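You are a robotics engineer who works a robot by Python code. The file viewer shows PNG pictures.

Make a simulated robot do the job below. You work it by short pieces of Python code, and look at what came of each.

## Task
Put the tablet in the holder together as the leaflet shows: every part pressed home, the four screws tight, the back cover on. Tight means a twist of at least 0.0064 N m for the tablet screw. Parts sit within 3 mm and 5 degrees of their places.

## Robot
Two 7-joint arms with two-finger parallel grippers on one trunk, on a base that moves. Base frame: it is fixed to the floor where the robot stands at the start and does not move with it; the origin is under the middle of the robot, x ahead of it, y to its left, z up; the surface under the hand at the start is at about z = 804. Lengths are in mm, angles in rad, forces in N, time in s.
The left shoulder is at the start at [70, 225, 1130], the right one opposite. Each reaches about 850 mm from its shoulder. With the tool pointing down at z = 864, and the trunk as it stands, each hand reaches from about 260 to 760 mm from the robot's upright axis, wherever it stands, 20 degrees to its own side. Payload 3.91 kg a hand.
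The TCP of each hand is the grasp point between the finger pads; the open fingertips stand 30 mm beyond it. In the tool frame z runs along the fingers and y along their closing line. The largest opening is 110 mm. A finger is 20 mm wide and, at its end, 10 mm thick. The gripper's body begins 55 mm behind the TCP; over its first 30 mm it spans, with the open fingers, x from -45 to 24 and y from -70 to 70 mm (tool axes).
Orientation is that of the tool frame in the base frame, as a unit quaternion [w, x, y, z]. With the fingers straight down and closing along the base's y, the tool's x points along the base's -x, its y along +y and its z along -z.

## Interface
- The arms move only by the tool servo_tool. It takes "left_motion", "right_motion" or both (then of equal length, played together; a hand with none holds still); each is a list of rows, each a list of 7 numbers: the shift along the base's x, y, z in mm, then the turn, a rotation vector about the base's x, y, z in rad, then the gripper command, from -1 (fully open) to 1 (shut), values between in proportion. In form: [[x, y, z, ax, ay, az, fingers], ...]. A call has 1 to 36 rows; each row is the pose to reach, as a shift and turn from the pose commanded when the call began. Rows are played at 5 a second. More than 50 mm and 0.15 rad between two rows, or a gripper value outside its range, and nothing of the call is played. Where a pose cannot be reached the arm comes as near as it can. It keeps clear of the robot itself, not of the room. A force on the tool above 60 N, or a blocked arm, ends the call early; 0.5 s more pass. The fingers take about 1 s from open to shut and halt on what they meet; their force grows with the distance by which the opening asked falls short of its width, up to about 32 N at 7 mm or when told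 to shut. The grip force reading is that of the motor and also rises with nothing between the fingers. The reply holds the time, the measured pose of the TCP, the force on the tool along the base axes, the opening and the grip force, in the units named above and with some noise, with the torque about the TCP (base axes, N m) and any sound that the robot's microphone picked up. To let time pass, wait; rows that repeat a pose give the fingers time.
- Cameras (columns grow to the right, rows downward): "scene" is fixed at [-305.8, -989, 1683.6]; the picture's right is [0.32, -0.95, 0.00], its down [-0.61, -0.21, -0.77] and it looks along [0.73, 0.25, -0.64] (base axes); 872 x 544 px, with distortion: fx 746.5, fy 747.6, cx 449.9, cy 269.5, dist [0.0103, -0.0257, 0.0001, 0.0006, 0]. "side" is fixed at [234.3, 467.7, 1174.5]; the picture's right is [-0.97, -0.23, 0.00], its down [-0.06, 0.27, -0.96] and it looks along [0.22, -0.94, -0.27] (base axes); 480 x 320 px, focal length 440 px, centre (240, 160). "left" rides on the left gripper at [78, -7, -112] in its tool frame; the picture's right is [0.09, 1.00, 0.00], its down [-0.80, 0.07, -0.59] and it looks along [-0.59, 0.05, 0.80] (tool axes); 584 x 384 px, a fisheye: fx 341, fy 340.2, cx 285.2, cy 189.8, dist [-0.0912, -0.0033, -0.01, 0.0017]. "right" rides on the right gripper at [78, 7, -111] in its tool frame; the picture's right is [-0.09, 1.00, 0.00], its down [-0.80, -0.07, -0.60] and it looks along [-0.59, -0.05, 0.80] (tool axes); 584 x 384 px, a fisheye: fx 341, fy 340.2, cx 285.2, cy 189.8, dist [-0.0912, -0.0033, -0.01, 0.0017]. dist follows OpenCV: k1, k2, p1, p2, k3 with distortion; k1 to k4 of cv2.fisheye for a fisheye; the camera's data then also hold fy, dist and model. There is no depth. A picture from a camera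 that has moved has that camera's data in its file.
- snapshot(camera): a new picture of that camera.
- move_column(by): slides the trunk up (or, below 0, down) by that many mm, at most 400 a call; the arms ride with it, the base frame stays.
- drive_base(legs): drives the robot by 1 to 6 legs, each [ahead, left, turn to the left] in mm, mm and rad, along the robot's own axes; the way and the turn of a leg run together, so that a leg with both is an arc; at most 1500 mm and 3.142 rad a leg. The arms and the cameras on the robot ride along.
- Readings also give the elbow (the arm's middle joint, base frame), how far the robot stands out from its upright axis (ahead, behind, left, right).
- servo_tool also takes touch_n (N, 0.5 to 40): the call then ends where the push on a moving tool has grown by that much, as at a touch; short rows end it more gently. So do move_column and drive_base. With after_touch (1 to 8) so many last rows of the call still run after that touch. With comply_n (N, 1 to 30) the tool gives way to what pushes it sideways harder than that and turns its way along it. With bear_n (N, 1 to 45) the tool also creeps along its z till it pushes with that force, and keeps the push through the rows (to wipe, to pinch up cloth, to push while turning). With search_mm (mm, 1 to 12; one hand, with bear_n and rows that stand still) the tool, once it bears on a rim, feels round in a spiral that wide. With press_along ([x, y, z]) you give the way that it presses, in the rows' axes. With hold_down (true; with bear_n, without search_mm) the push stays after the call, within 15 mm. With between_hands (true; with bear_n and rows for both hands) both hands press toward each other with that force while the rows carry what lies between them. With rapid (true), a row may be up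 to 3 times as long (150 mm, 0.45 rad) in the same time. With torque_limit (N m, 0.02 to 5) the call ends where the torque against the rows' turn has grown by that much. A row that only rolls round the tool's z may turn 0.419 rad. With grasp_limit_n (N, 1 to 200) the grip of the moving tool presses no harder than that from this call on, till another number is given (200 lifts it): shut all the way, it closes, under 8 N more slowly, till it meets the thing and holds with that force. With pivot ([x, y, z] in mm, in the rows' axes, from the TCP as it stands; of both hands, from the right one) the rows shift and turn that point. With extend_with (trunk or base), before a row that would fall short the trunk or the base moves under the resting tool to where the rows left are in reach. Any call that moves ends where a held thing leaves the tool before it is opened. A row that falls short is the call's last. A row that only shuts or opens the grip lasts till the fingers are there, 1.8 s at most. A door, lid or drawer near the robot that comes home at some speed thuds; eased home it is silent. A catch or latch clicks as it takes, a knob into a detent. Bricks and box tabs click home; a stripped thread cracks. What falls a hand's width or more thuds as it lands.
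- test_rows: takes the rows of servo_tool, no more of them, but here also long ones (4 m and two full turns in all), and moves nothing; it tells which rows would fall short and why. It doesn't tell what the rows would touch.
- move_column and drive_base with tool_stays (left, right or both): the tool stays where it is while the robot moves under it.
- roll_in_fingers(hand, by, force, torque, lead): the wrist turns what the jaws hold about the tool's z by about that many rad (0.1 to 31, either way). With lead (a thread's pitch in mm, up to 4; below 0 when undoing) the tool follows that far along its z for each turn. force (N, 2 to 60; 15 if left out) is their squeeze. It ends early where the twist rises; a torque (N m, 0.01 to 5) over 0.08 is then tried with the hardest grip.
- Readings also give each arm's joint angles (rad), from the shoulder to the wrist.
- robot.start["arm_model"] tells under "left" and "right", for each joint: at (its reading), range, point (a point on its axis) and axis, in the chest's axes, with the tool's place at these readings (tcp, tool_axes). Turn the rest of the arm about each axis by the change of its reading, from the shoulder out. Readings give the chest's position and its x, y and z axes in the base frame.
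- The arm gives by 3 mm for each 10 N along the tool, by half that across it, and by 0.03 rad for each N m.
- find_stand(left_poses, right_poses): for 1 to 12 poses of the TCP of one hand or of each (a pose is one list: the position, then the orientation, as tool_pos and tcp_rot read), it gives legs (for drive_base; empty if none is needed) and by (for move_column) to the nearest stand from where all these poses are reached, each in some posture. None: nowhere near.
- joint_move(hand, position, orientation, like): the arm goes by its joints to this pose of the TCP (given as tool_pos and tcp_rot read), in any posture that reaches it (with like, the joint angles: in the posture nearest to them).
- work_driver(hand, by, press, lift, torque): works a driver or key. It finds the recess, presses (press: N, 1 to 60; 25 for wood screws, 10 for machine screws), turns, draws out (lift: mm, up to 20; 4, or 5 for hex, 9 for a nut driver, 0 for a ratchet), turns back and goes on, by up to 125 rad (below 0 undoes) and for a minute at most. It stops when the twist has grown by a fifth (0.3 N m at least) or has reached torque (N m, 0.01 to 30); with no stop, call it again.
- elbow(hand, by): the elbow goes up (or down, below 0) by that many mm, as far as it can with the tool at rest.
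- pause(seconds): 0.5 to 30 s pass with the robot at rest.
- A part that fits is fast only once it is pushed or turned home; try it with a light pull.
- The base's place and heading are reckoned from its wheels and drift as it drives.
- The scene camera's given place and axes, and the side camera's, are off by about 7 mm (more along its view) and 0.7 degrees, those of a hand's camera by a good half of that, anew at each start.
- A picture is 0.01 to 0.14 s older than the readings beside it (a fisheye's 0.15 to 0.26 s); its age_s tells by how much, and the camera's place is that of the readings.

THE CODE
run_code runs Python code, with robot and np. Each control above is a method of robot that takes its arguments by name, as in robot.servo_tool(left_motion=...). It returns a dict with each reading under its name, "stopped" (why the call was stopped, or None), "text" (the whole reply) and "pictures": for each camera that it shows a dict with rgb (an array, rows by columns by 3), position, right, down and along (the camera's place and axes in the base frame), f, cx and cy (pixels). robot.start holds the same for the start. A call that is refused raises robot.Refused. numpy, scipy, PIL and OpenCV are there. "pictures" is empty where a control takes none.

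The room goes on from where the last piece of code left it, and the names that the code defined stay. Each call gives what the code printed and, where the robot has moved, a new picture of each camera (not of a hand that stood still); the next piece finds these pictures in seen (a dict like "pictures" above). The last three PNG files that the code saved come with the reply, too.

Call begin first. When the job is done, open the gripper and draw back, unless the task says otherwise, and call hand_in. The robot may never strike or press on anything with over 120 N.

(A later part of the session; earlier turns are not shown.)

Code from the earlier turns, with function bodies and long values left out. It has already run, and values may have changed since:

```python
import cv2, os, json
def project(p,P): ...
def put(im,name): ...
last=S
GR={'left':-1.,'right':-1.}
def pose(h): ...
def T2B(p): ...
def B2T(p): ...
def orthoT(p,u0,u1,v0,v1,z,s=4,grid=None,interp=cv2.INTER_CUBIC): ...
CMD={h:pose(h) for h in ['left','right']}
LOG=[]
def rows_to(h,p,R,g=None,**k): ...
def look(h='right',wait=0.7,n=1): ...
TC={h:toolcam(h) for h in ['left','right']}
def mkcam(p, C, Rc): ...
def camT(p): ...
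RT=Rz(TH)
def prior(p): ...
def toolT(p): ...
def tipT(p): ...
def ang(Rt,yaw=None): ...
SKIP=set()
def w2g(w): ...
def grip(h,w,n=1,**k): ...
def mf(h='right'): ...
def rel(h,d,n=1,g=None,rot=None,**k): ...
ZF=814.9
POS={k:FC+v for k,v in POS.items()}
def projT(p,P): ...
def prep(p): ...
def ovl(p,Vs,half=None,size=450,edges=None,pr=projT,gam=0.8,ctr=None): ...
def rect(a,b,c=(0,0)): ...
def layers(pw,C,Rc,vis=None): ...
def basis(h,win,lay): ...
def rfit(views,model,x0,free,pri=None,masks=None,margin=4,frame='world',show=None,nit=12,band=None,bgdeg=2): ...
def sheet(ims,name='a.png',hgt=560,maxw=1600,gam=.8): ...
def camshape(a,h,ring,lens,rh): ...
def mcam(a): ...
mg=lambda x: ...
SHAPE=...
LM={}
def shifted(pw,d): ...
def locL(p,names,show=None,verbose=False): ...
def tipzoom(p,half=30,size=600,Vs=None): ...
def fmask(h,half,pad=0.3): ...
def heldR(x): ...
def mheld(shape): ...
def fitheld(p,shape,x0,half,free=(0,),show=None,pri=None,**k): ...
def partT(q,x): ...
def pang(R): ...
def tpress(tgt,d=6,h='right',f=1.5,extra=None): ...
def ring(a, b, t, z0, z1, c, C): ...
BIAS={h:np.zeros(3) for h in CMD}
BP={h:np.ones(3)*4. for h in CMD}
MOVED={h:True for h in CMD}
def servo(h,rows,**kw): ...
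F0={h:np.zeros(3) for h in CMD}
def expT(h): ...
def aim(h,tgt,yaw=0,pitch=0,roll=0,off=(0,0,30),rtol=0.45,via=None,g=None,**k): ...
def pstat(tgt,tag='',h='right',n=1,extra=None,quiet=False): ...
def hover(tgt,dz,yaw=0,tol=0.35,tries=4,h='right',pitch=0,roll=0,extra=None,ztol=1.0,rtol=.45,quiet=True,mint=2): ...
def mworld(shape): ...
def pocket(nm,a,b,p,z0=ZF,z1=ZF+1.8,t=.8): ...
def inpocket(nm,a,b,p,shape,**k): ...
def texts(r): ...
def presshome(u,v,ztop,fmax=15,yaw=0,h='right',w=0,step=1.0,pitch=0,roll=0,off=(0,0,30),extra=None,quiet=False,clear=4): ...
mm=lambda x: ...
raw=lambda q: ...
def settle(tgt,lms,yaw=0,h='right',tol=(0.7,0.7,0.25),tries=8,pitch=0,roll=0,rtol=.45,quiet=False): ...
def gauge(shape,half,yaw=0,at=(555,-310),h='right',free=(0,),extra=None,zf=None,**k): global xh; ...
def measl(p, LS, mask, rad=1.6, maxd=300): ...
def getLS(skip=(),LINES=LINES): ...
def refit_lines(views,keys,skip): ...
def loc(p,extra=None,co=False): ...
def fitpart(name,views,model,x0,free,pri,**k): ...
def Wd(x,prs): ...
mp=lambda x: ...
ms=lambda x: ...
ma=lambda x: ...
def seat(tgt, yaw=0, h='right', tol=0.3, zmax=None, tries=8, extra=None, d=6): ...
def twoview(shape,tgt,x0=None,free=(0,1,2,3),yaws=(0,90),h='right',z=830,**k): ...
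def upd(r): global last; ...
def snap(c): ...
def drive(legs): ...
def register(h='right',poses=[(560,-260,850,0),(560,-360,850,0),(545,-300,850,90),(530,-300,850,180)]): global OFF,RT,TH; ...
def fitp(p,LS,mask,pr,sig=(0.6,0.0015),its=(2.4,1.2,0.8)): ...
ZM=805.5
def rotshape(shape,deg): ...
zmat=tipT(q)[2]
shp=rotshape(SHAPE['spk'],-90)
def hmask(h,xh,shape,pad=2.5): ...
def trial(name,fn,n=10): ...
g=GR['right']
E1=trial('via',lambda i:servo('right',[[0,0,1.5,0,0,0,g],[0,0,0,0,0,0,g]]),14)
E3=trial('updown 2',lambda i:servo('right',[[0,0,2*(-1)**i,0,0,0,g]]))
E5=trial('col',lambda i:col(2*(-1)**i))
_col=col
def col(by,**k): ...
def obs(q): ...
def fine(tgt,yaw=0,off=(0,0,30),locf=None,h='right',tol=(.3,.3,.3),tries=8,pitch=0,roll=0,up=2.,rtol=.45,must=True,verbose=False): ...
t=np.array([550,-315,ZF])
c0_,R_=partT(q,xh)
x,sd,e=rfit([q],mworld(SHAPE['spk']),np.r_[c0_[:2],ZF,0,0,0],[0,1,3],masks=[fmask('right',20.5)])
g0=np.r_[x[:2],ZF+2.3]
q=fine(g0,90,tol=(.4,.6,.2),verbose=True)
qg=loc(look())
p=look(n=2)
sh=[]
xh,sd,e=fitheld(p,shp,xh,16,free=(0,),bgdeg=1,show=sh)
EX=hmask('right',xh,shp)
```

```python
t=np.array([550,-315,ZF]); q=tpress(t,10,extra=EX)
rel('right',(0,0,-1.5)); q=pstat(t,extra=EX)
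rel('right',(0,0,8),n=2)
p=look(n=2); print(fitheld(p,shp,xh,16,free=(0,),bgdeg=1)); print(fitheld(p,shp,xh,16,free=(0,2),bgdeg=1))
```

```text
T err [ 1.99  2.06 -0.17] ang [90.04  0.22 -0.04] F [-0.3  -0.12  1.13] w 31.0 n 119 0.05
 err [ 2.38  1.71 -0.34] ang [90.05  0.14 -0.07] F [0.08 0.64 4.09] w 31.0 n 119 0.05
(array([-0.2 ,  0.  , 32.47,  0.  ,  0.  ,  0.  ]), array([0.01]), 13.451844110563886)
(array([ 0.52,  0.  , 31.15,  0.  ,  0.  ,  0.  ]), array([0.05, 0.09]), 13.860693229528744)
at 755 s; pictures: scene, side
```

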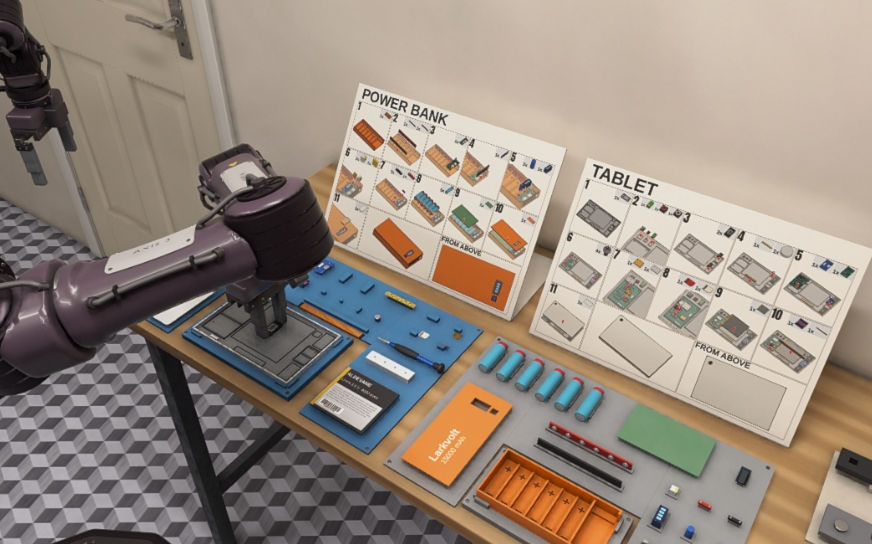

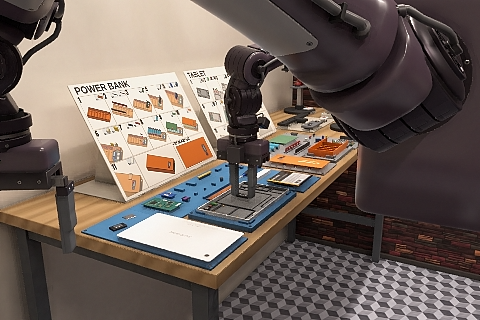

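```python
xh[2]=32.3; xh,sd,e=fitheld(p,shp,xh,16,free=(0,1,3),bgdeg=1); print(xh)
tgt=np.r_[POS['spkA'],ZF]
def carry(tgt,yaw,dz=12,h='right'):
    aim(h,tgt+[0,0,dz],yaw,off=xh[:3]); col(-1); obs(loc(look(h),EX)); col(1); return obs(loc(look(h),EX))
def release(w,h='right',up=12,tgt=None):
    grip(h,w)
    if tgt is not None: pstat(tgt,'rel',h,extra=EX)
    rel(h,(0,0,up),n=3)
rel('right',(0,0,6)); carry(tgt,90-xh[3])
q=fine(tgt+[0,0,4.1],90-xh[3],off=xh[:3],tol=(.25,.25,.5),rtol=.6); print(pang(partT(q,xh)[1]))
release(37,tgt=tgt); grip('right',60); q=obs(loc(look(n=2))); sh=[]
x,sd,e=rfit([q],mworld(SHAPE['spk']),np.r_[tgt+[0,0,.5],0,0,0],[0,1,3,4,5],show=sh,margin=1,bgdeg=1); print(x-np.r_[tgt,0,0,0],sd,e)
sheet(sh+[ovl(q,[np.zeros((0,3))],55,560,ctr=projT(q,tgt))])
```

```text
[-0.12 -0.08 32.3   0.42  0.    0.  ]
Traceback (most recent call last):
  File "code70", line 11, in <module>
    q=fine(tgt+[0,0,4.1],90-xh[3],off=xh[:3],tol=(.25,.25,.5),rtol=.6); print(pang(partT(q,xh)[1]))
  File "code68", line 21, in fine
    if must: raise RuntimeError('fine did not settle %s %s'%(e,mf(h)))
             ^^^^^^^^^^^^^^^^^^^^^^^^^^^^^^^^^^^^^^^^^^^^^^^^^^^^^^^^^
RuntimeError: fine did not settle [ 0.53 -0.04  0.8 ] [ 0.18 -0.21  0.21]
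at 779 s; pictures: scene, right, side
```

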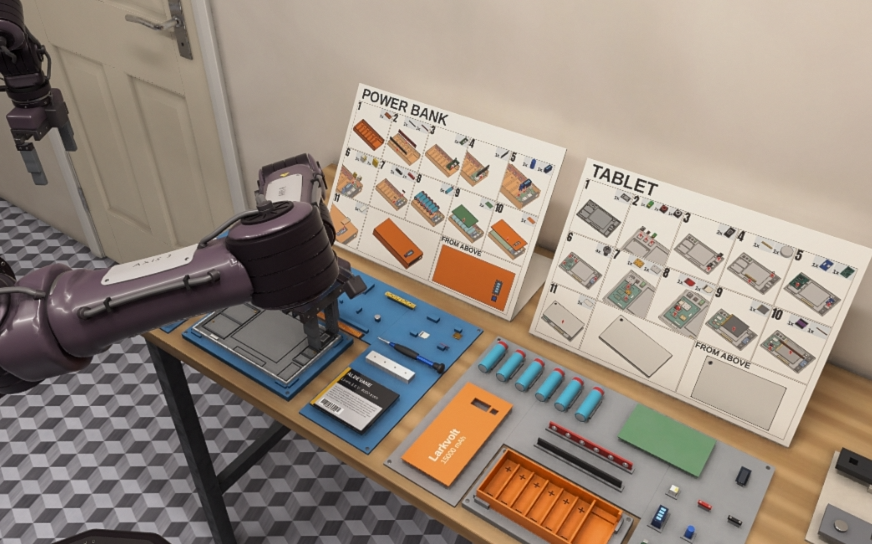

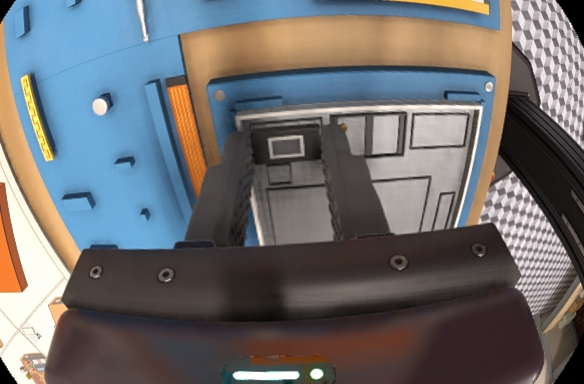

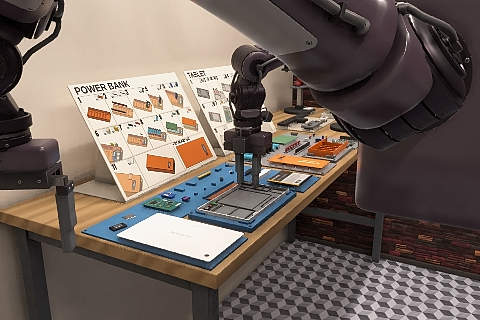

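```python
def obs(q):
    h=q['hand']; t,R=toolT(q); CMD[h]=(CMD[h][0],RT@R)
    if MOVED[h] and np.linalg.norm(mf(h)-F0[h])<0.9:
        Rn=0.3+(0 if q.get('n',0)>0 else 0.2)
        K=BP[h]/(BP[h]+Rn); BIAS[h]=BIAS[h]+K*(t-B2T(CMD[h][0])-BIAS[h]); BP[h]=BP[h]*(1-K); MOVED[h]=False
    return q
def fine(tgt,yaw=0,off=(0,0,30),locf=None,h='right',tol=(.35,.35,.5),tries=20,pitch=0,roll=0,rtol=.45,must=True,verbose=False,via=(0,0,1.5)):
    locf=locf or (lambda p:loc(p,EX)); off=np.array(off,float); tgt=np.asarray(tgt,float); tol=np.array(tol); es=[]
    for i in range(tries):
        d=np.linalg.norm(tgt-RT.T@CMD[h][1]@off-expT(h))
        aim(h,tgt,yaw,pitch,roll,off=off,rtol=rtol,via=np.array(via) if d<1.5 else None)
        q=obs(locf(look(h))); t,R=toolT(q); e=t+R@off-tgt; es.append(e)
        if (np.abs(e)<tol).all(): break
        if (np.abs(e[:2])<tol[:2]).all() and abs(e[2])<1.5:
            col(1.5); col(-1.5-e[2]); q=locf(look(h)); t,R=toolT(q); e=t+R@off-tgt; es.append(e); MOVED[h]=False
            if (np.abs(e)<tol).all(): break
    else:
        if verbose: print(np.array(es).T)
        if must: raise RuntimeError('fine did not settle %s %s'%(e,mf(h)))
    if verbose: print(np.array(es).T)
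    print('fine',i+1,e,ang(R),'n',q['n'],round(q['rms'],2),'F',mf(h)); q['err']=e; return q
BP['right']+=0.2
q=fine(tgt+[0,0,4.3],90-xh[3],off=xh[:3],rtol=.6,verbose=True); print(pang(partT(q,xh)[1]))
release(37,tgt=tgt); grip('right',60); q=obs(loc(look(n=2))); sh=[]
x,sd,e=rfit([q],mworld(SHAPE['spk']),np.r_[tgt+[0,0,.5],0,0,0],[0,1,3,4,5],show=sh,margin=1,bgdeg=1); print(x-np.r_[tgt,0,0,0],sd,e)
sheet(sh+[ovl(q,[np.zeros((0,3))],55,560,ctr=projT(q,tgt))])
```

```text
[[ 0.54 -0.08  0.68  0.31  0.29  0.51 -0.01 -0.14]
 [-0.07 -0.94 -0.11  0.55  0.79  0.48 -0.59 -0.31]
 [ 0.61  1.01 -0.15  0.31  0.2   0.6  -0.19  0.12]]
fine 8 [-0.14 -0.31  0.12] [89.53 -0.   -0.21] n 83 0.07 F [-0.14 -0.13 -0.1 ]
[89.96  0.    0.21]
rel err [-0.35 -0.07  4.07] ang [89.93  0.05  0.16] F [ 0.37 -0.19  0.15] w 37.0 n 81 0.06
[-0.28  0.19  0.5   0.43  0.47 -2.58] [0.02 0.01 0.19 0.39 0.2 ] 11.639318121087948
at 794 s; pictures: scene, right, side, a.png
```

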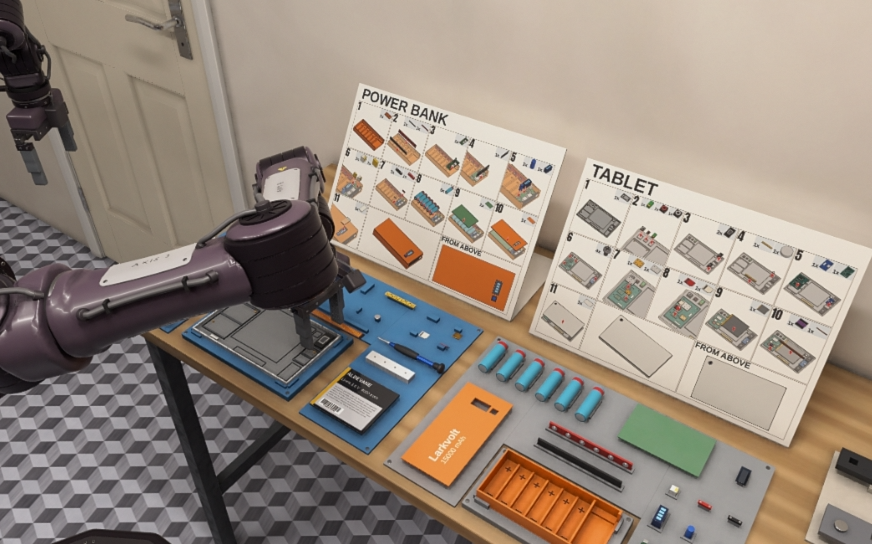

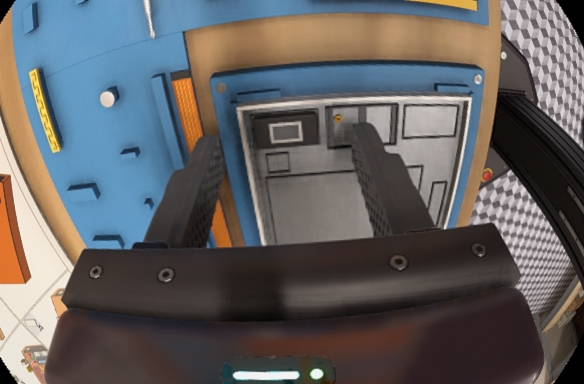

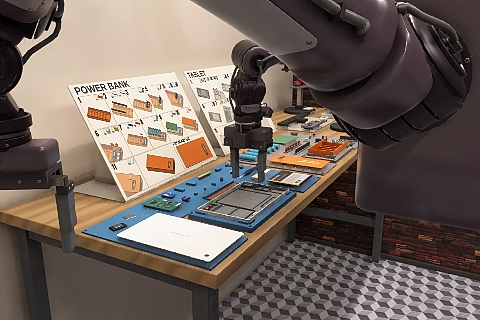

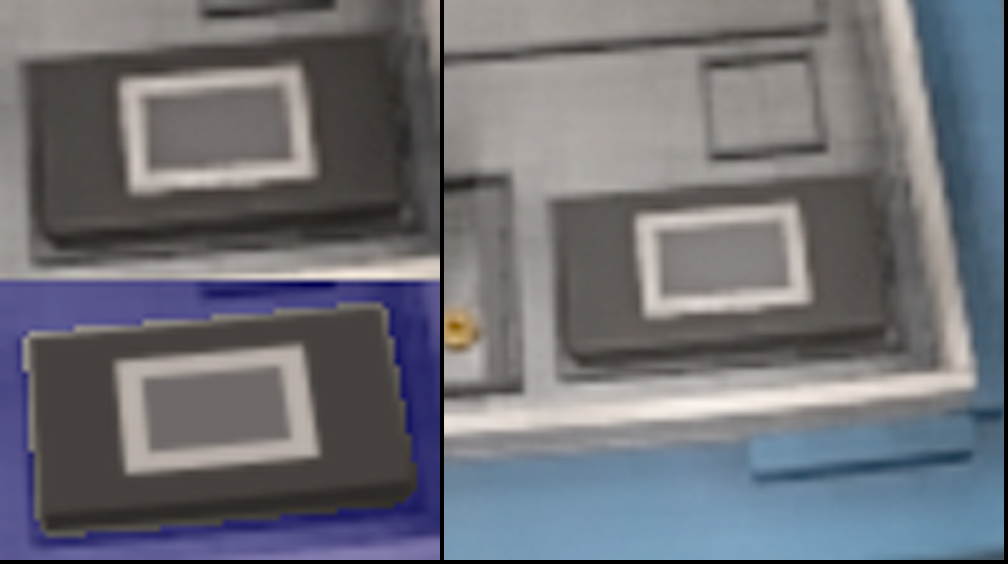

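```python
SKIP.add('spkA'); EX=None
q=presshome(POS['spkA'][0],POS['spkA'][1]+1,ZF+3.65,fmax=12,step=1.5,yaw=90)
aim('right',(640,-250,860),45,g=-1); aim('right',(700,-110,850),0)
pA=obs(prior(look(n=2))); print(last['right_joint angles'])
put(orthoT(pA,670,770,-180,-40,ZM+2,8,10),'a.png')
```

```text
>> heard: snap
['heard: snap', "stopped in row 8 (right hand): the force on the tool changed by as much as was asked; the commanded pose now lies on the row's line, as far along as the tool got"]
  touch at [0.28 0.35 1.24] F [0.03 0.39 2.11]
   at [0.27 0.33 1.26] F [0.95 0.96 4.12]
   at [0.26 0.31 1.34] F [ 2.01 -0.26  5.87]
   at [0.24 0.32 1.31] F [ 1.6  -1.6  10.53]
   at [0.25 0.33 1.25] F [-0.73 -2.46 12.92]
  end [0.25 0.33 1.25] [-0.73 -2.46 12.92]
[1.761, -0.166, -2.033, 0.75, -1.353, 0.483, 2.503]
at 812 s; pictures: scene, right, side, a.png
```

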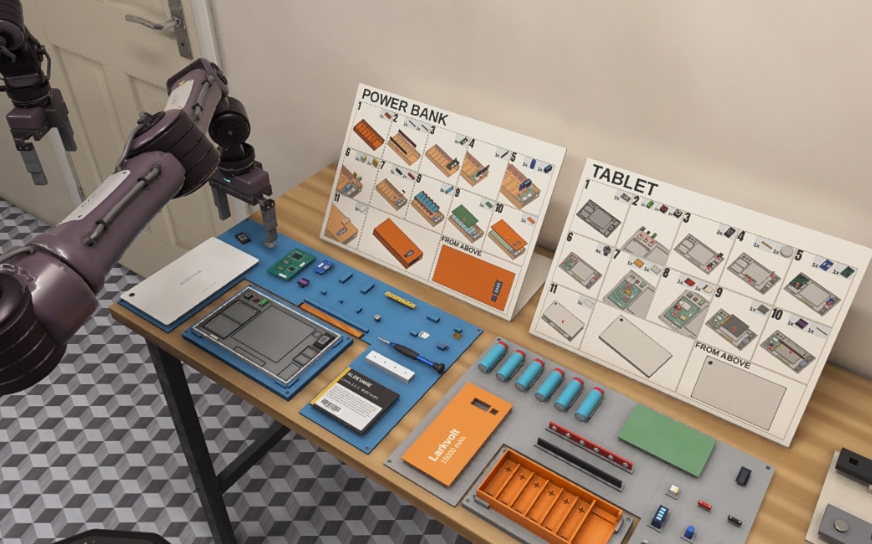

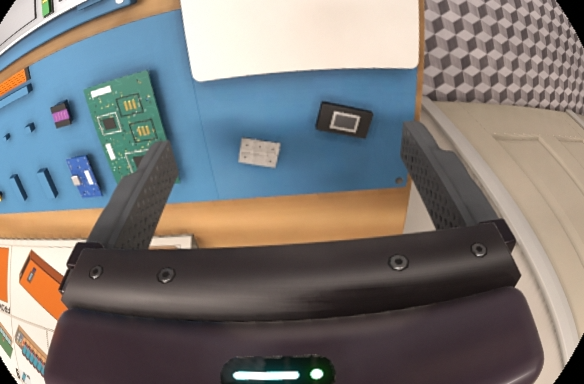

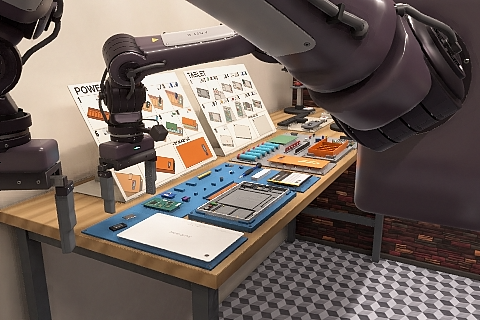

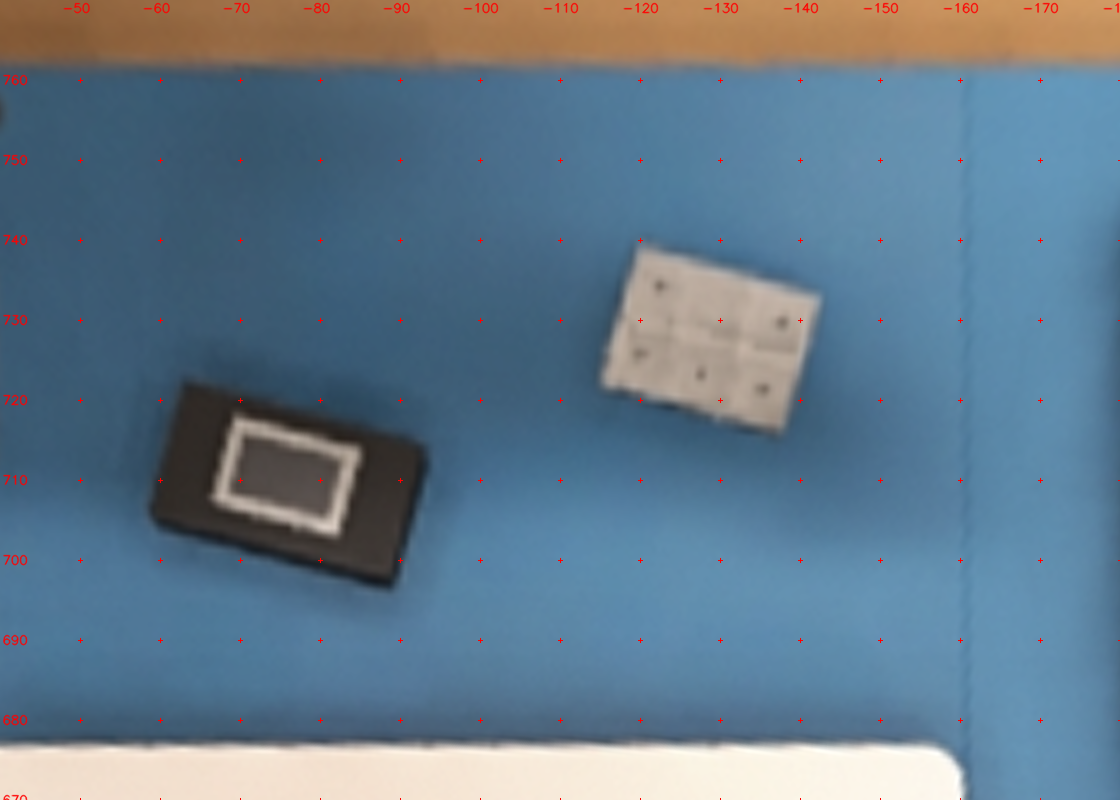

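```python
sh=[]
mspk=lambda x: Wd(x,SHAPE['spk'])
msh=lambda x: Wd(x,[(rect(x[4],x[5]),0,x[6])])
xs,sd,e=rfit([pA],mspk,[709.5,-76.2,ZM,73.6],[0,1,3],show=sh); print(xs,sd,e)
xsh,sd,e=rfit([pA],msh,[728,-129,ZM,-15.5,18,24,1.2],[0,1,3,4,5],show=sh); print(xsh,sd,e)
yw=xs[3]+90
aim('right',(705,-90,850),90,g=w2g(46)); aim('right',np.r_[xs[:2],830],yw); obs(prior(look()))
aim('right',np.r_[xs[:2],815],yw); q=obs(prior(look()))
xs,sd,e=rfit([q],mspk,xs,[0,1,3],show=sh); print(xs,tipT(q),ang(toolT(q)[1]),last['right_joint angles'])
sheet(sh,hgt=400)
```

```text
[709.61 -76.03 805.5   74.67] [0.01 0.01 0.08] 8.738947930489251
[ 728.2  -128.96  805.5   -15.49   17.68   23.69    1.2 ] [0.03 0.02 0.13 0.06 0.04] 8.629407783944842
[714.59 -74.58 805.5   74.1 ] [709.77 -74.95 815.01] [164.39   0.14  -0.09] [1.785, -0.361, -2.491, 0.709, -0.941, 0.848, -0.03]
at 821 s; pictures: scene, right, side, a.png
```

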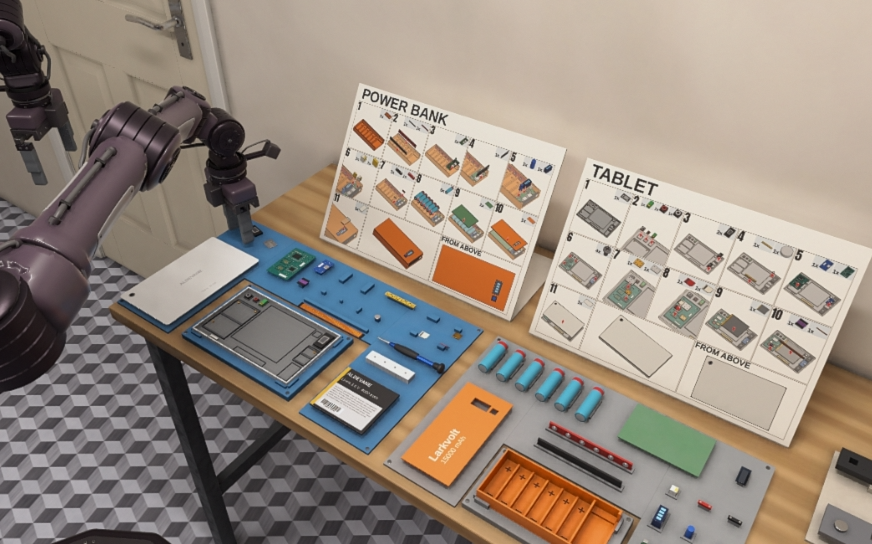

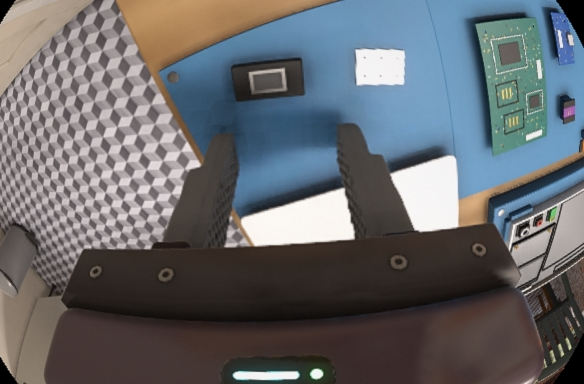

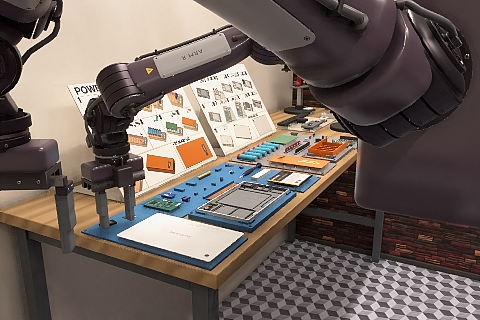

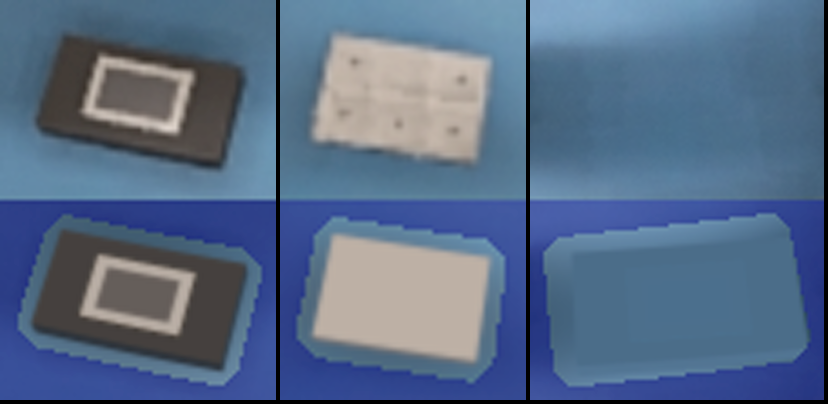

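```python
q=prior(look(n=2)); print(last['text']); print(tipT(q),B2T(CMD['right'][0]),BIAS['right'])
put(np.hstack([orthoT(q,650,780,-180,-30,ZM+2,5,10),orthoT(pA,650,780,-180,-30,ZM+2,5,10)]),'a.png')
print(LOG[-6:])
```

```text
t: 821.4
left_tool_pos: [604.5, 72.6, 960.0]
left_tcp_rot: [-0.002, 0.602, 0.798, -0.004]
left_contact_force: [-0.2, -0.7, -0.2]
left_mean force: [-0.13, 0.25, -0.11]
left_moment: [0.01, 0.01, 0.04]
left_grip_width: 110.3
left_grip_force: 0.0
left_joint angles: [2.505, 0.967, -2.534, 1.806, -1.328, 0.435, 1.189]
left_elbow: [370.6, 245.7, 1270.7]
right_tool_pos: [663.3, -261.2, 845.5]
right_tcp_rot: [0.0, 0.964, -0.267, 0.002]
right_contact_force: [-0.1, 0.1, -0.1]
right_mean force: [0.02, -0.08, 0.01]
right_moment: [0.0, 0.0, -0.01]
right_grip_width: 45.9
right_grip_force: 0.0
right_joint angles: [1.785, -0.361, -2.491, 0.709, -0.941, 0.848, -0.03]
right_elbow: [368.8, -347.5, 1182.1]
trunk travel left (down, up): [-634.0, 306.0]
robot x, y, heading: [62.1, -154.3, -0.263]
stands out: [705.0, 265.0, 548.0, 294.0]
chest position: [69.5, -154.9, 1138.6]
chest axes: [[0.9654, -0.2606, -0.0045], [0.2606, 0.9655, -0.0022], [0.0049, 0.0009, 1.0]]
[709.76 -74.95 815.05] [708.56 -74.89 843.5 ] [ 1.06 -0.56  1.5 ]
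[('right', 807.1, None), ('right', 809.0, None), ('right', 811.6, None), ('right', 815.5, None), ('right', 818.7, None), ('right', 820.0, None)]
at 821 s; pictures: scene, side, a.png
```

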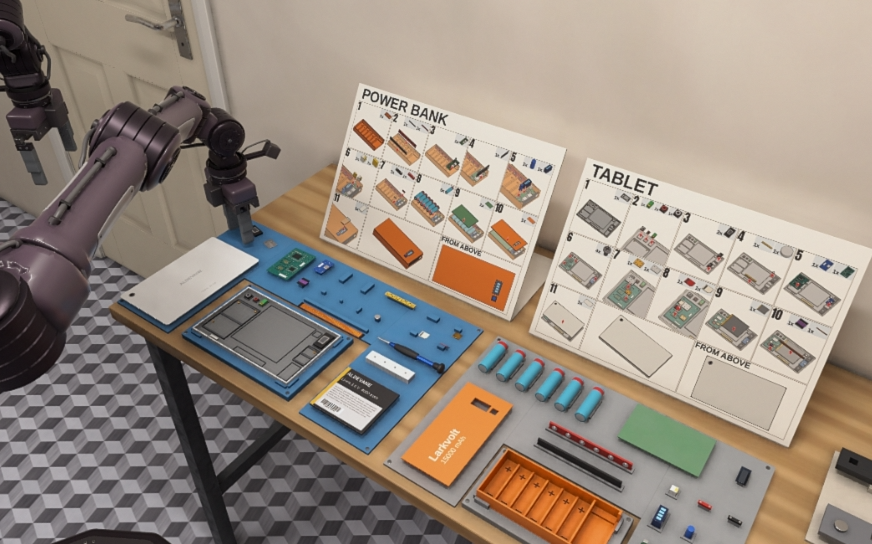

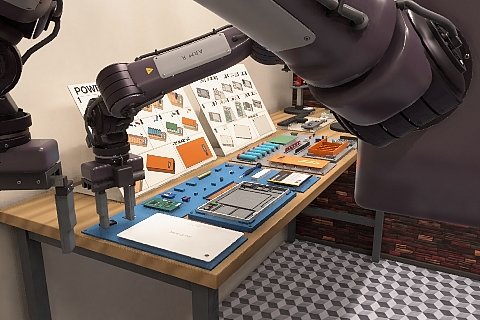

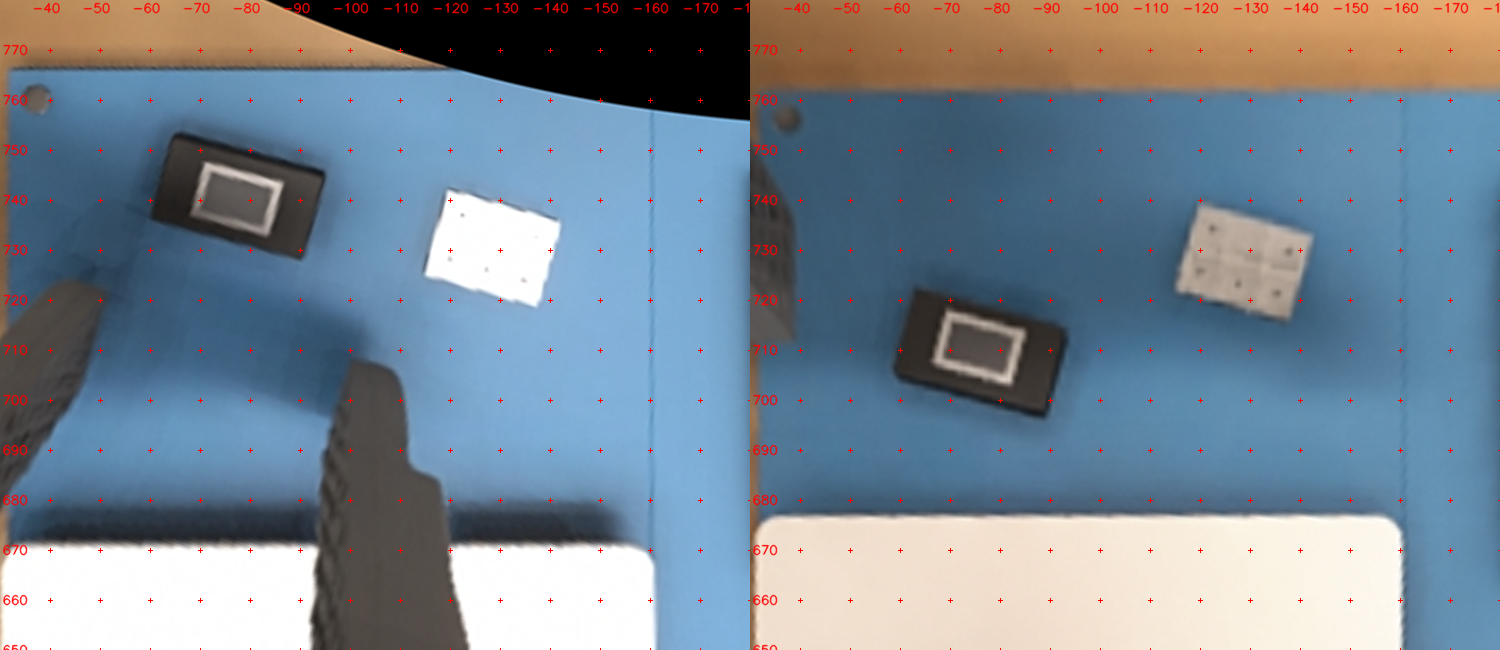

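```python
sh=[]
xs,sd,e=rfit([q],mspk,[741,-78,ZM,74.6],[0,1,3],show=sh); print(xs,sd,e)
for z in (815,806):
    print(robot.test_rows(right_motion=rows_to('right',T2B(np.r_[xs[:2],z+30]),None))['text'])
yw=xs[3]+90
aim('right',np.r_[xs[:2],817],yw); q=obs(prior(look()))
xs,sd,e=rfit([q],mspk,xs,[0,1,3],show=sh); print(xs,e,tipT(q),ang(toolT(q)[1]),last['right_joint angles'])
sheet(sh,hgt=400)
```

```text
[740.91 -77.63 805.5   74.97] [0.01 0.01 0.07] 15.746471214945421
right hand would fall short: row 1 (row 1: the arm would meet the robot's body; short by 33.0 mm and 0.0 rad; another posture of the arm reaches the last pose; with extend_with the robot looks for a place from which the rows are in reach)
right hand would fall short: row 1 (row 1: the arm would meet the robot's body; short by 34.0 mm and 0.0 rad; another posture of the arm reaches the last pose; with extend_with the robot looks for a place from which the rows are in reach)
[740.91 -77.64 805.5   75.02] 14.752441884185634 [709.76 -74.95 815.01] [164.39   0.14  -0.09] [1.785, -0.361, -2.491, 0.709, -0.941, 0.848, -0.03]
at 822 s; pictures: scene, side, a.png
```

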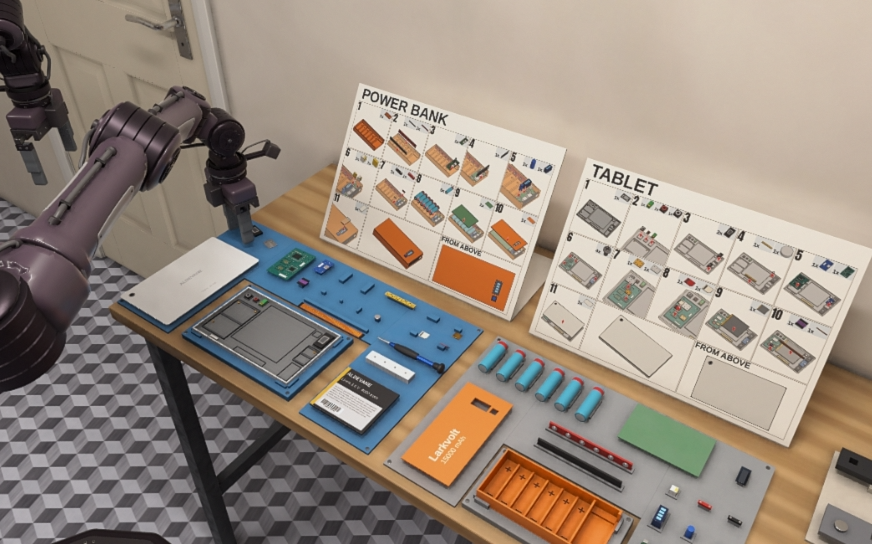

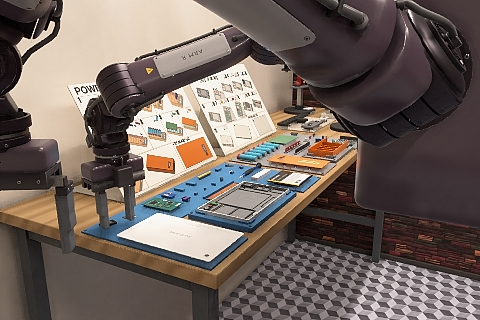

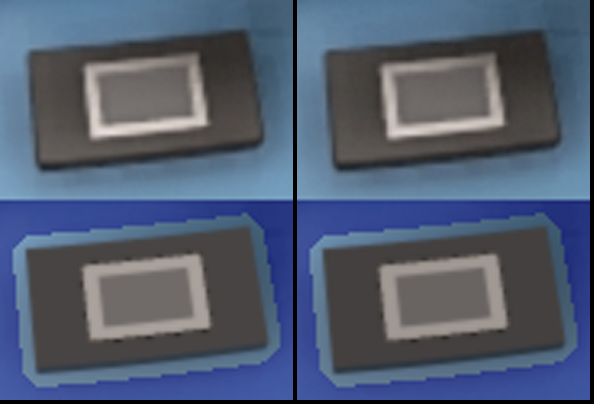

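```python
_servo2=servo
def servo(h,rows,**kw):
    r=_servo2(h,rows,**kw)
    ex=[l for l in texts(r) if 'changed by as much' not in l and 'heard' not in l and not l.startswith('stopped')]
    if ex: print('  !!',ex)
    return r
def resync(h):
    upd(robot.pause(seconds=.6)); CMD[h]=pose(h); BIAS[h]=np.zeros(3); BP[h]=np.ones(3)*.6; MOVED[h]=False
print(robot.test_rows(right_motion=[[0,0,20,0,0,0,GR['right']]])['text'])
r=rel('right',(-10,-10,25)); print(B2T(r['right_tool_pos']),r['right_joint angles'])
resync('right')
r=upd(robot.elbow(hand='right',by=-60)); print(r['right_joint angles'],r['right_elbow'],texts(r))
resync('right')
for z in (830,806):
    print(robot.test_rows(right_motion=rows_to('right',T2B(np.r_[739,-77.6,z+30]),None,step=15))['text'])
```

```text
every row is in reach
[698.76 -85.32 869.1 ] [1.845, -0.274, -2.339, 0.819, -1.068, 0.745, -0.106]
[1.66, -0.304, -1.95, 0.485, -1.449, 0.394, -0.496] [370.5, -359.1, 1155.0] []
right hand would fall short: row 2, 3 (row 2: the arm would meet the robot's body; short by 12.0 mm and 0.0 rad; another posture of the arm reaches the last pose; with extend_with the robot looks for a place from which the rows are in reach)
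right hand would fall short: row 2, 3, 4 (row 2: the arm would meet the robot's body; short by 6.0 mm and 0.0 rad; another posture of the arm reaches the last pose; with extend_with the robot looks for a place from which the rows are in reach)
at 826 s; pictures: scene, right, side
```

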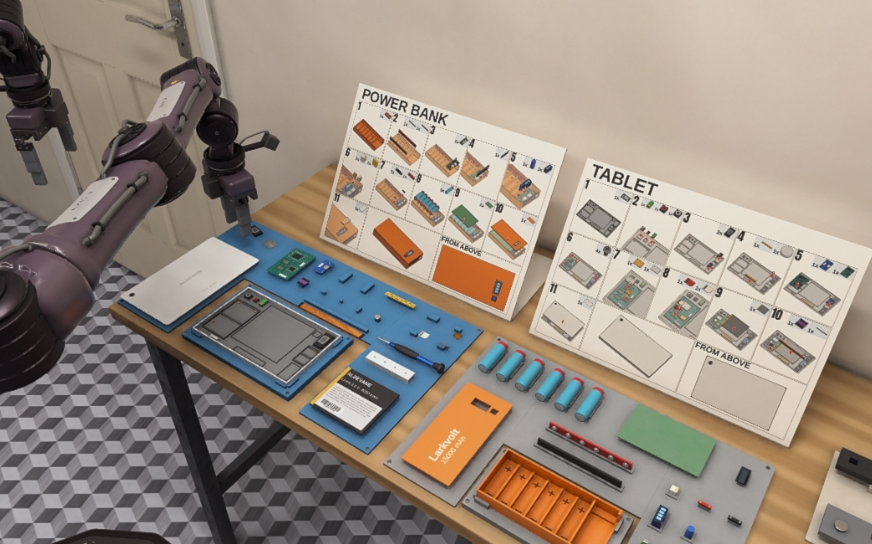

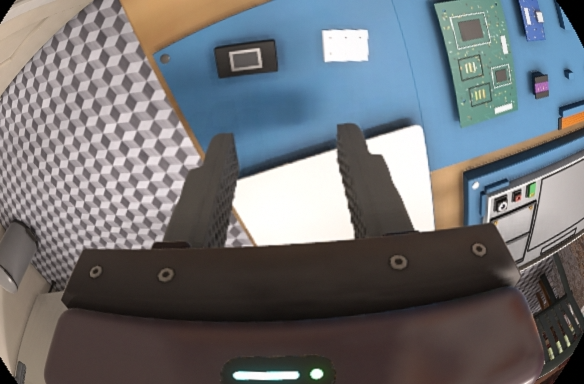

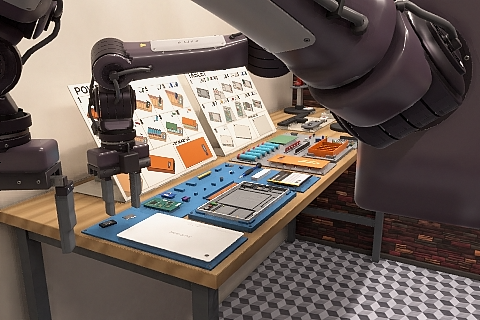

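```python
rel('right',(-30,-40,25),n=3)
r=upd(robot.elbow(hand='right',by=40))
drive([[25,50,0]])
aim('right',(738,-77.6,835),yw); q=obs(prior(look())); print(last['right_joint angles'])
sh=[]; xs,sd,e=rfit([q],mspk,xs,[0,1,3],show=sh); print(xs,e,tipT(q),ang(toolT(q)[1]))
aim('right',np.r_[xs[:2],817],xs[3]+90); q=obs(prior(look())); 
xs,sd,e=rfit([q],mspk,xs,[0,1,3],show=sh); print(xs,e,tipT(q),ang(toolT(q)[1]),last['right_joint angles'])
sheet(sh,hgt=400)
```

```text
None [100.1, -115.0, -0.26]
[1.806, -0.192, -2.283, 0.782, -1.157, 0.684, -0.262]
[740.96 -76.54 805.5   74.83] 20.417714135504607 [740.16 -75.17 835.69] [164.73   0.05  -0.19]
[740.92 -76.78 805.5   74.64] 15.175144224502123 [742.12 -76.3  817.59] [164.78   0.1   -0.18] [1.768, -0.201, -2.299, 0.756, -1.133, 0.672, -0.262]
at 833 s; pictures: scene, right, left, side, a.png
```

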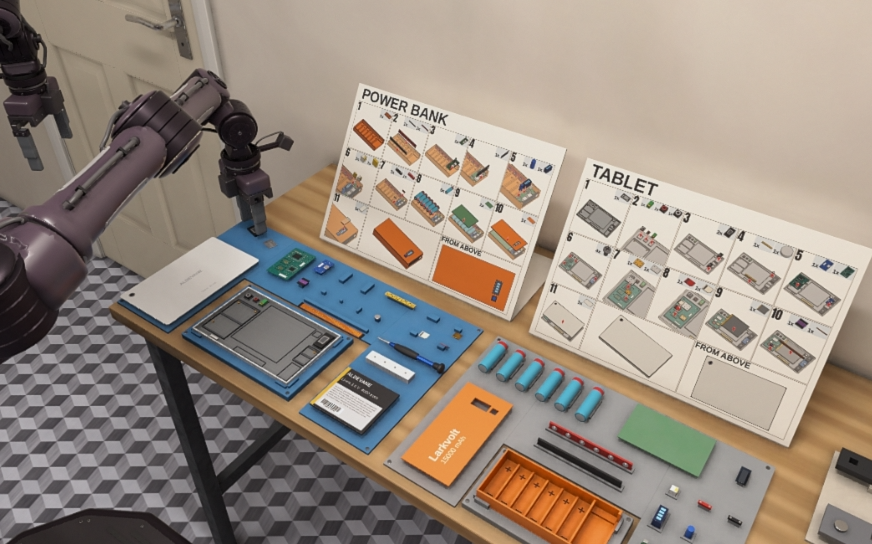

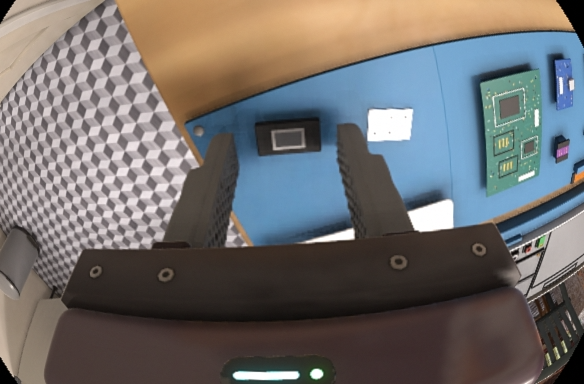

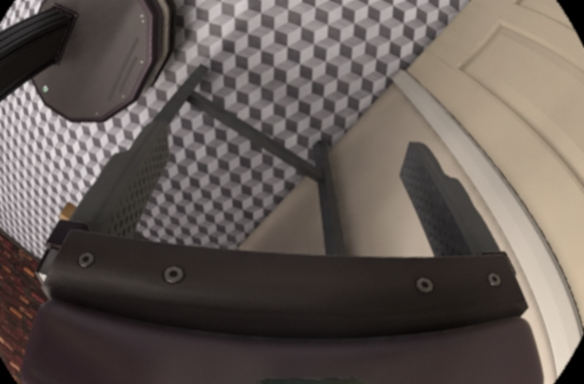

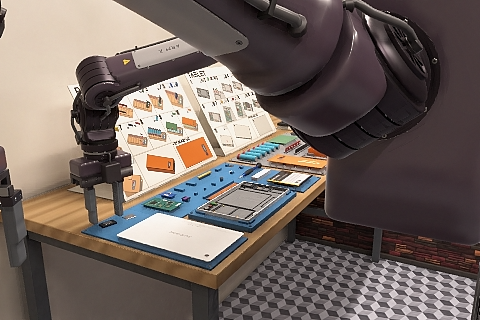

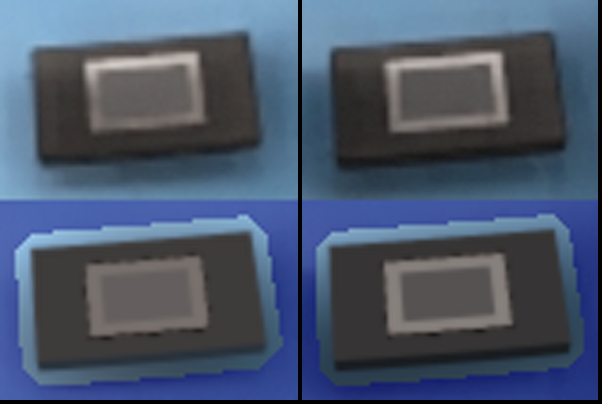

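```python
def touchdown(d=8,h='right',f=1.5,extra=0.6):
    rel(h,(0,0,-d),n=int(d/.4),touch_n=f)
    for i in range(4):
        rel(h,(0,0,-extra)); p=look(h)
        if mf(h)[2]>0.9: return p
    raise RuntimeError('no touch %s'%mf(h))
def keyat(p,z):
    q=prior(p); C,Rc=camT(q); dz=z-tipT(q)[2]; print('touch: read z',round(z-dz,2),mf(p['hand'])); return mkcam(q,C+[0,0,dz],Rc)
yw=xs[3]+90
aim('right',np.r_[xs[:2],810],yw); p=touchdown(); ZMc=805.0; q=keyat(p,ZMc)
xs[2]=ZMc; xs,sd,e=rfit([q],mspk,xs,[0,1,3]); LM['spk2']=mspk(xs); print(xs,e,tipT(q))
xsh,sd,e=rfit([q],msh,[731,-128.5,ZMc,-15.5,17.8,23.8,1.2],[0,1,3]); LM['shield']=msh(xsh); print(xsh,e)
rel('right',(0,0,3)); BP['right']+=.3
g0=np.r_[xs[:2],ZMc+2.4]
q=fine(g0,xs[3]+90,locf=lambda p:locL(p,['spk2','shield']),tol=(.8,.8,.3),verbose=True)
r=grip('right',0,grasp_limit_n=15); print(last['right_grip_width'],last['right_grip_force'],mf())
rel('right',(0,0,25),n=4); p=look(n=2); sh=[]
xh,sd,e=fitheld(p,shp,[0,0,32.4,0,0,0],16,free=(0,1,3),bgdeg=1,show=sh); print(xh,sd,e)
sheet(sh+[tipzoom(p,half=50)],hgt=400)
```

```text
touch: read z 802.98 [-0.18 -0.71  1.15]
[739.88 -76.58 805.    75.37] 12.499150219234524 [740.36 -76.3  805.  ]
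[ 729.49 -128.32  805.    -16.42   17.8    23.8     1.2 ] 10.42463247970728
[[-0.19 -0.73 -0.45 -0.32 -1.24 -0.21  0.06  0.5   0.03]
 [-0.02  0.16  0.45  1.11  0.38  0.67  0.57  1.01 -0.38]
 [ 0.38  0.57  1.05 -0.22  0.08  1.18 -0.96  0.22  0.14]]
fine 6 [ 0.03 -0.38  0.14] [165.3   -0.34   0.18] n 2 0.83 F [ 0.06  0.05 -0.33]
31.3 12.3 [0.05 0.08 0.  ]
[-0.55 -0.13 32.4  -0.36  0.    0.  ] [0.01 0.01 0.08] 16.458505677806215
at 859 s; pictures: scene, right, side, a.png
```

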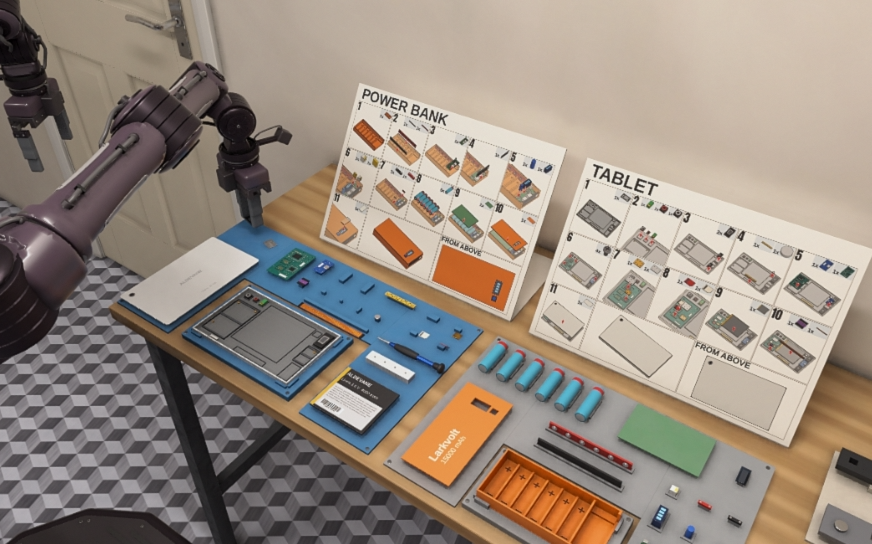

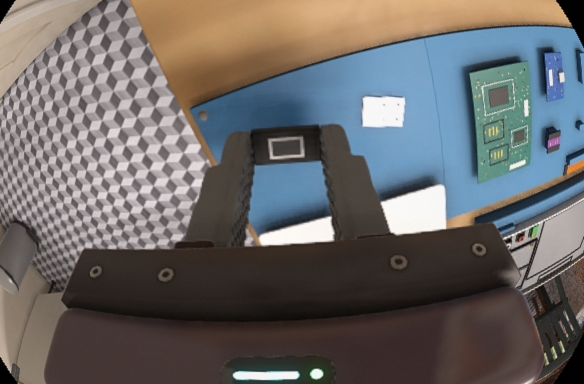

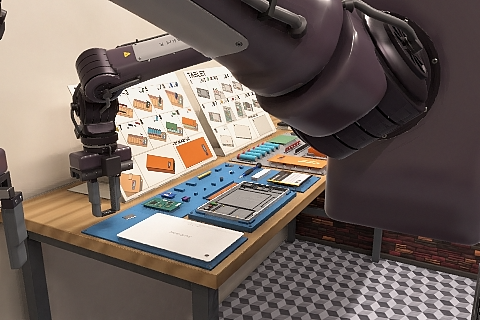

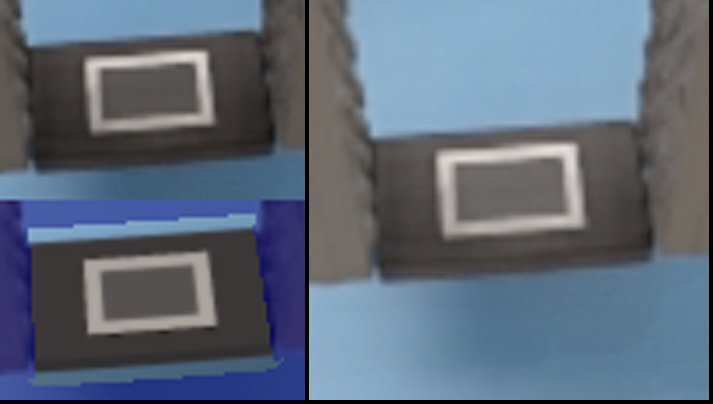

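```python
EX=hmask('right',xh,shp)
aim('right',(660,-200,855),120); 
register(poses=[(560,-290,850,90),(530,-350,850,90),(545,-300,850,120)])
p,sh=gauge(shp,16,90,at=(550,-315),extra=EX,free=(0,1,3))
tgt=np.r_[POS['spkB'],ZF]; carry(tgt,90-xh[3]); print(last['right_joint angles'])
```

```text
[0.3  0.33 0.21] [0.03 0.04 0.07] 103 0.04
[-0.86  1.71  0.44] [-0.05  0.05  0.09] 129 0.07
[-0.18 -0.06  0.75] [ 0.05 -0.01  0.06] 125 0.04
TH -0.26997862876388246 OFF [-0.3  -0.01  0.27]
T err [ 1.54  0.56 -0.16] ang [89.59 -0.23 -0.03] F [-0.26  0.01  1.49] w 31.2 n 115 0.05
held [-0.54 -0.09 32.24 -0.3   0.    0.  ] [0.01 0.02 0.09] 13.715914424216788
[2.084, 1.281, -2.187, 2.178, -1.388, 0.042, 0.864]
at 883 s; pictures: scene, right, side
```

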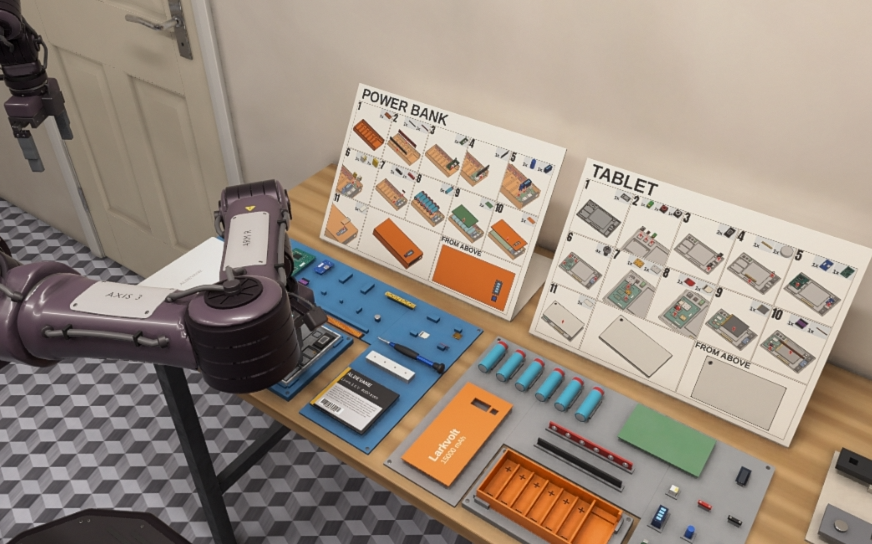

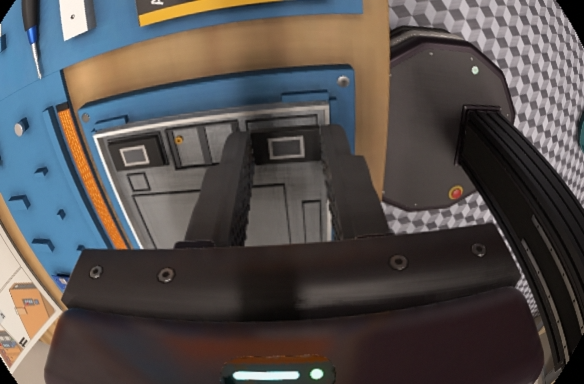

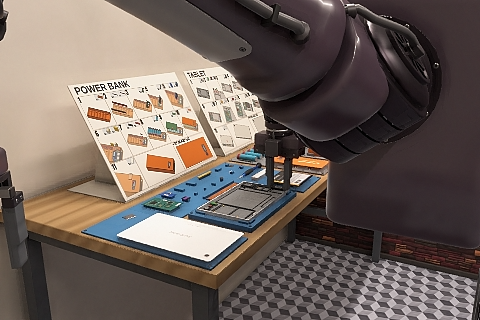

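```python
q=fine(tgt+[0,0,4.4],90-xh[3],off=xh[:3],rtol=.5); print(pang(partT(q,xh)[1]))
release(37,tgt=tgt); grip('right',60); q=obs(loc(look(n=2))); sh=[]
x,sd,e=rfit([q],mworld(SHAPE['spk']),np.r_[tgt+[0,0,.8],0,0,0],[0,1,3,4,5],show=sh,margin=1,bgdeg=1); print(x-np.r_[tgt,0,0,0],sd,e)
sheet(sh+[ovl(q,[np.zeros((0,3))],55,560,ctr=projT(q,tgt))],hgt=400)
if np.abs(x[:2]-tgt[:2]).max()<.7 and abs(x[4])<2:
    SKIP.add('spkB'); EX=None
    q=presshome(POS['spkB'][0],POS['spkB'][1]+1,ZF+3.65,fmax=12,step=1.5,yaw=90)
```

```text
fine 3 [-0.19  0.1  -0.08] [89.96  0.08  0.08] n 64 0.06 F [-0.18  0.21 -0.21]
[89.66 -0.08 -0.08]
rel err [0.18 0.13 3.98] ang [89.31 -0.02 -0.05] F [0.03 0.36 0.22] w 37.2 n 63 0.07
[-0.03  0.19  0.8   3.56  4.32 -3.45] [0.02 0.02 0.17 0.33 0.3 ] 11.84507161263941
at 891 s; pictures: scene, right, side, a.png
```

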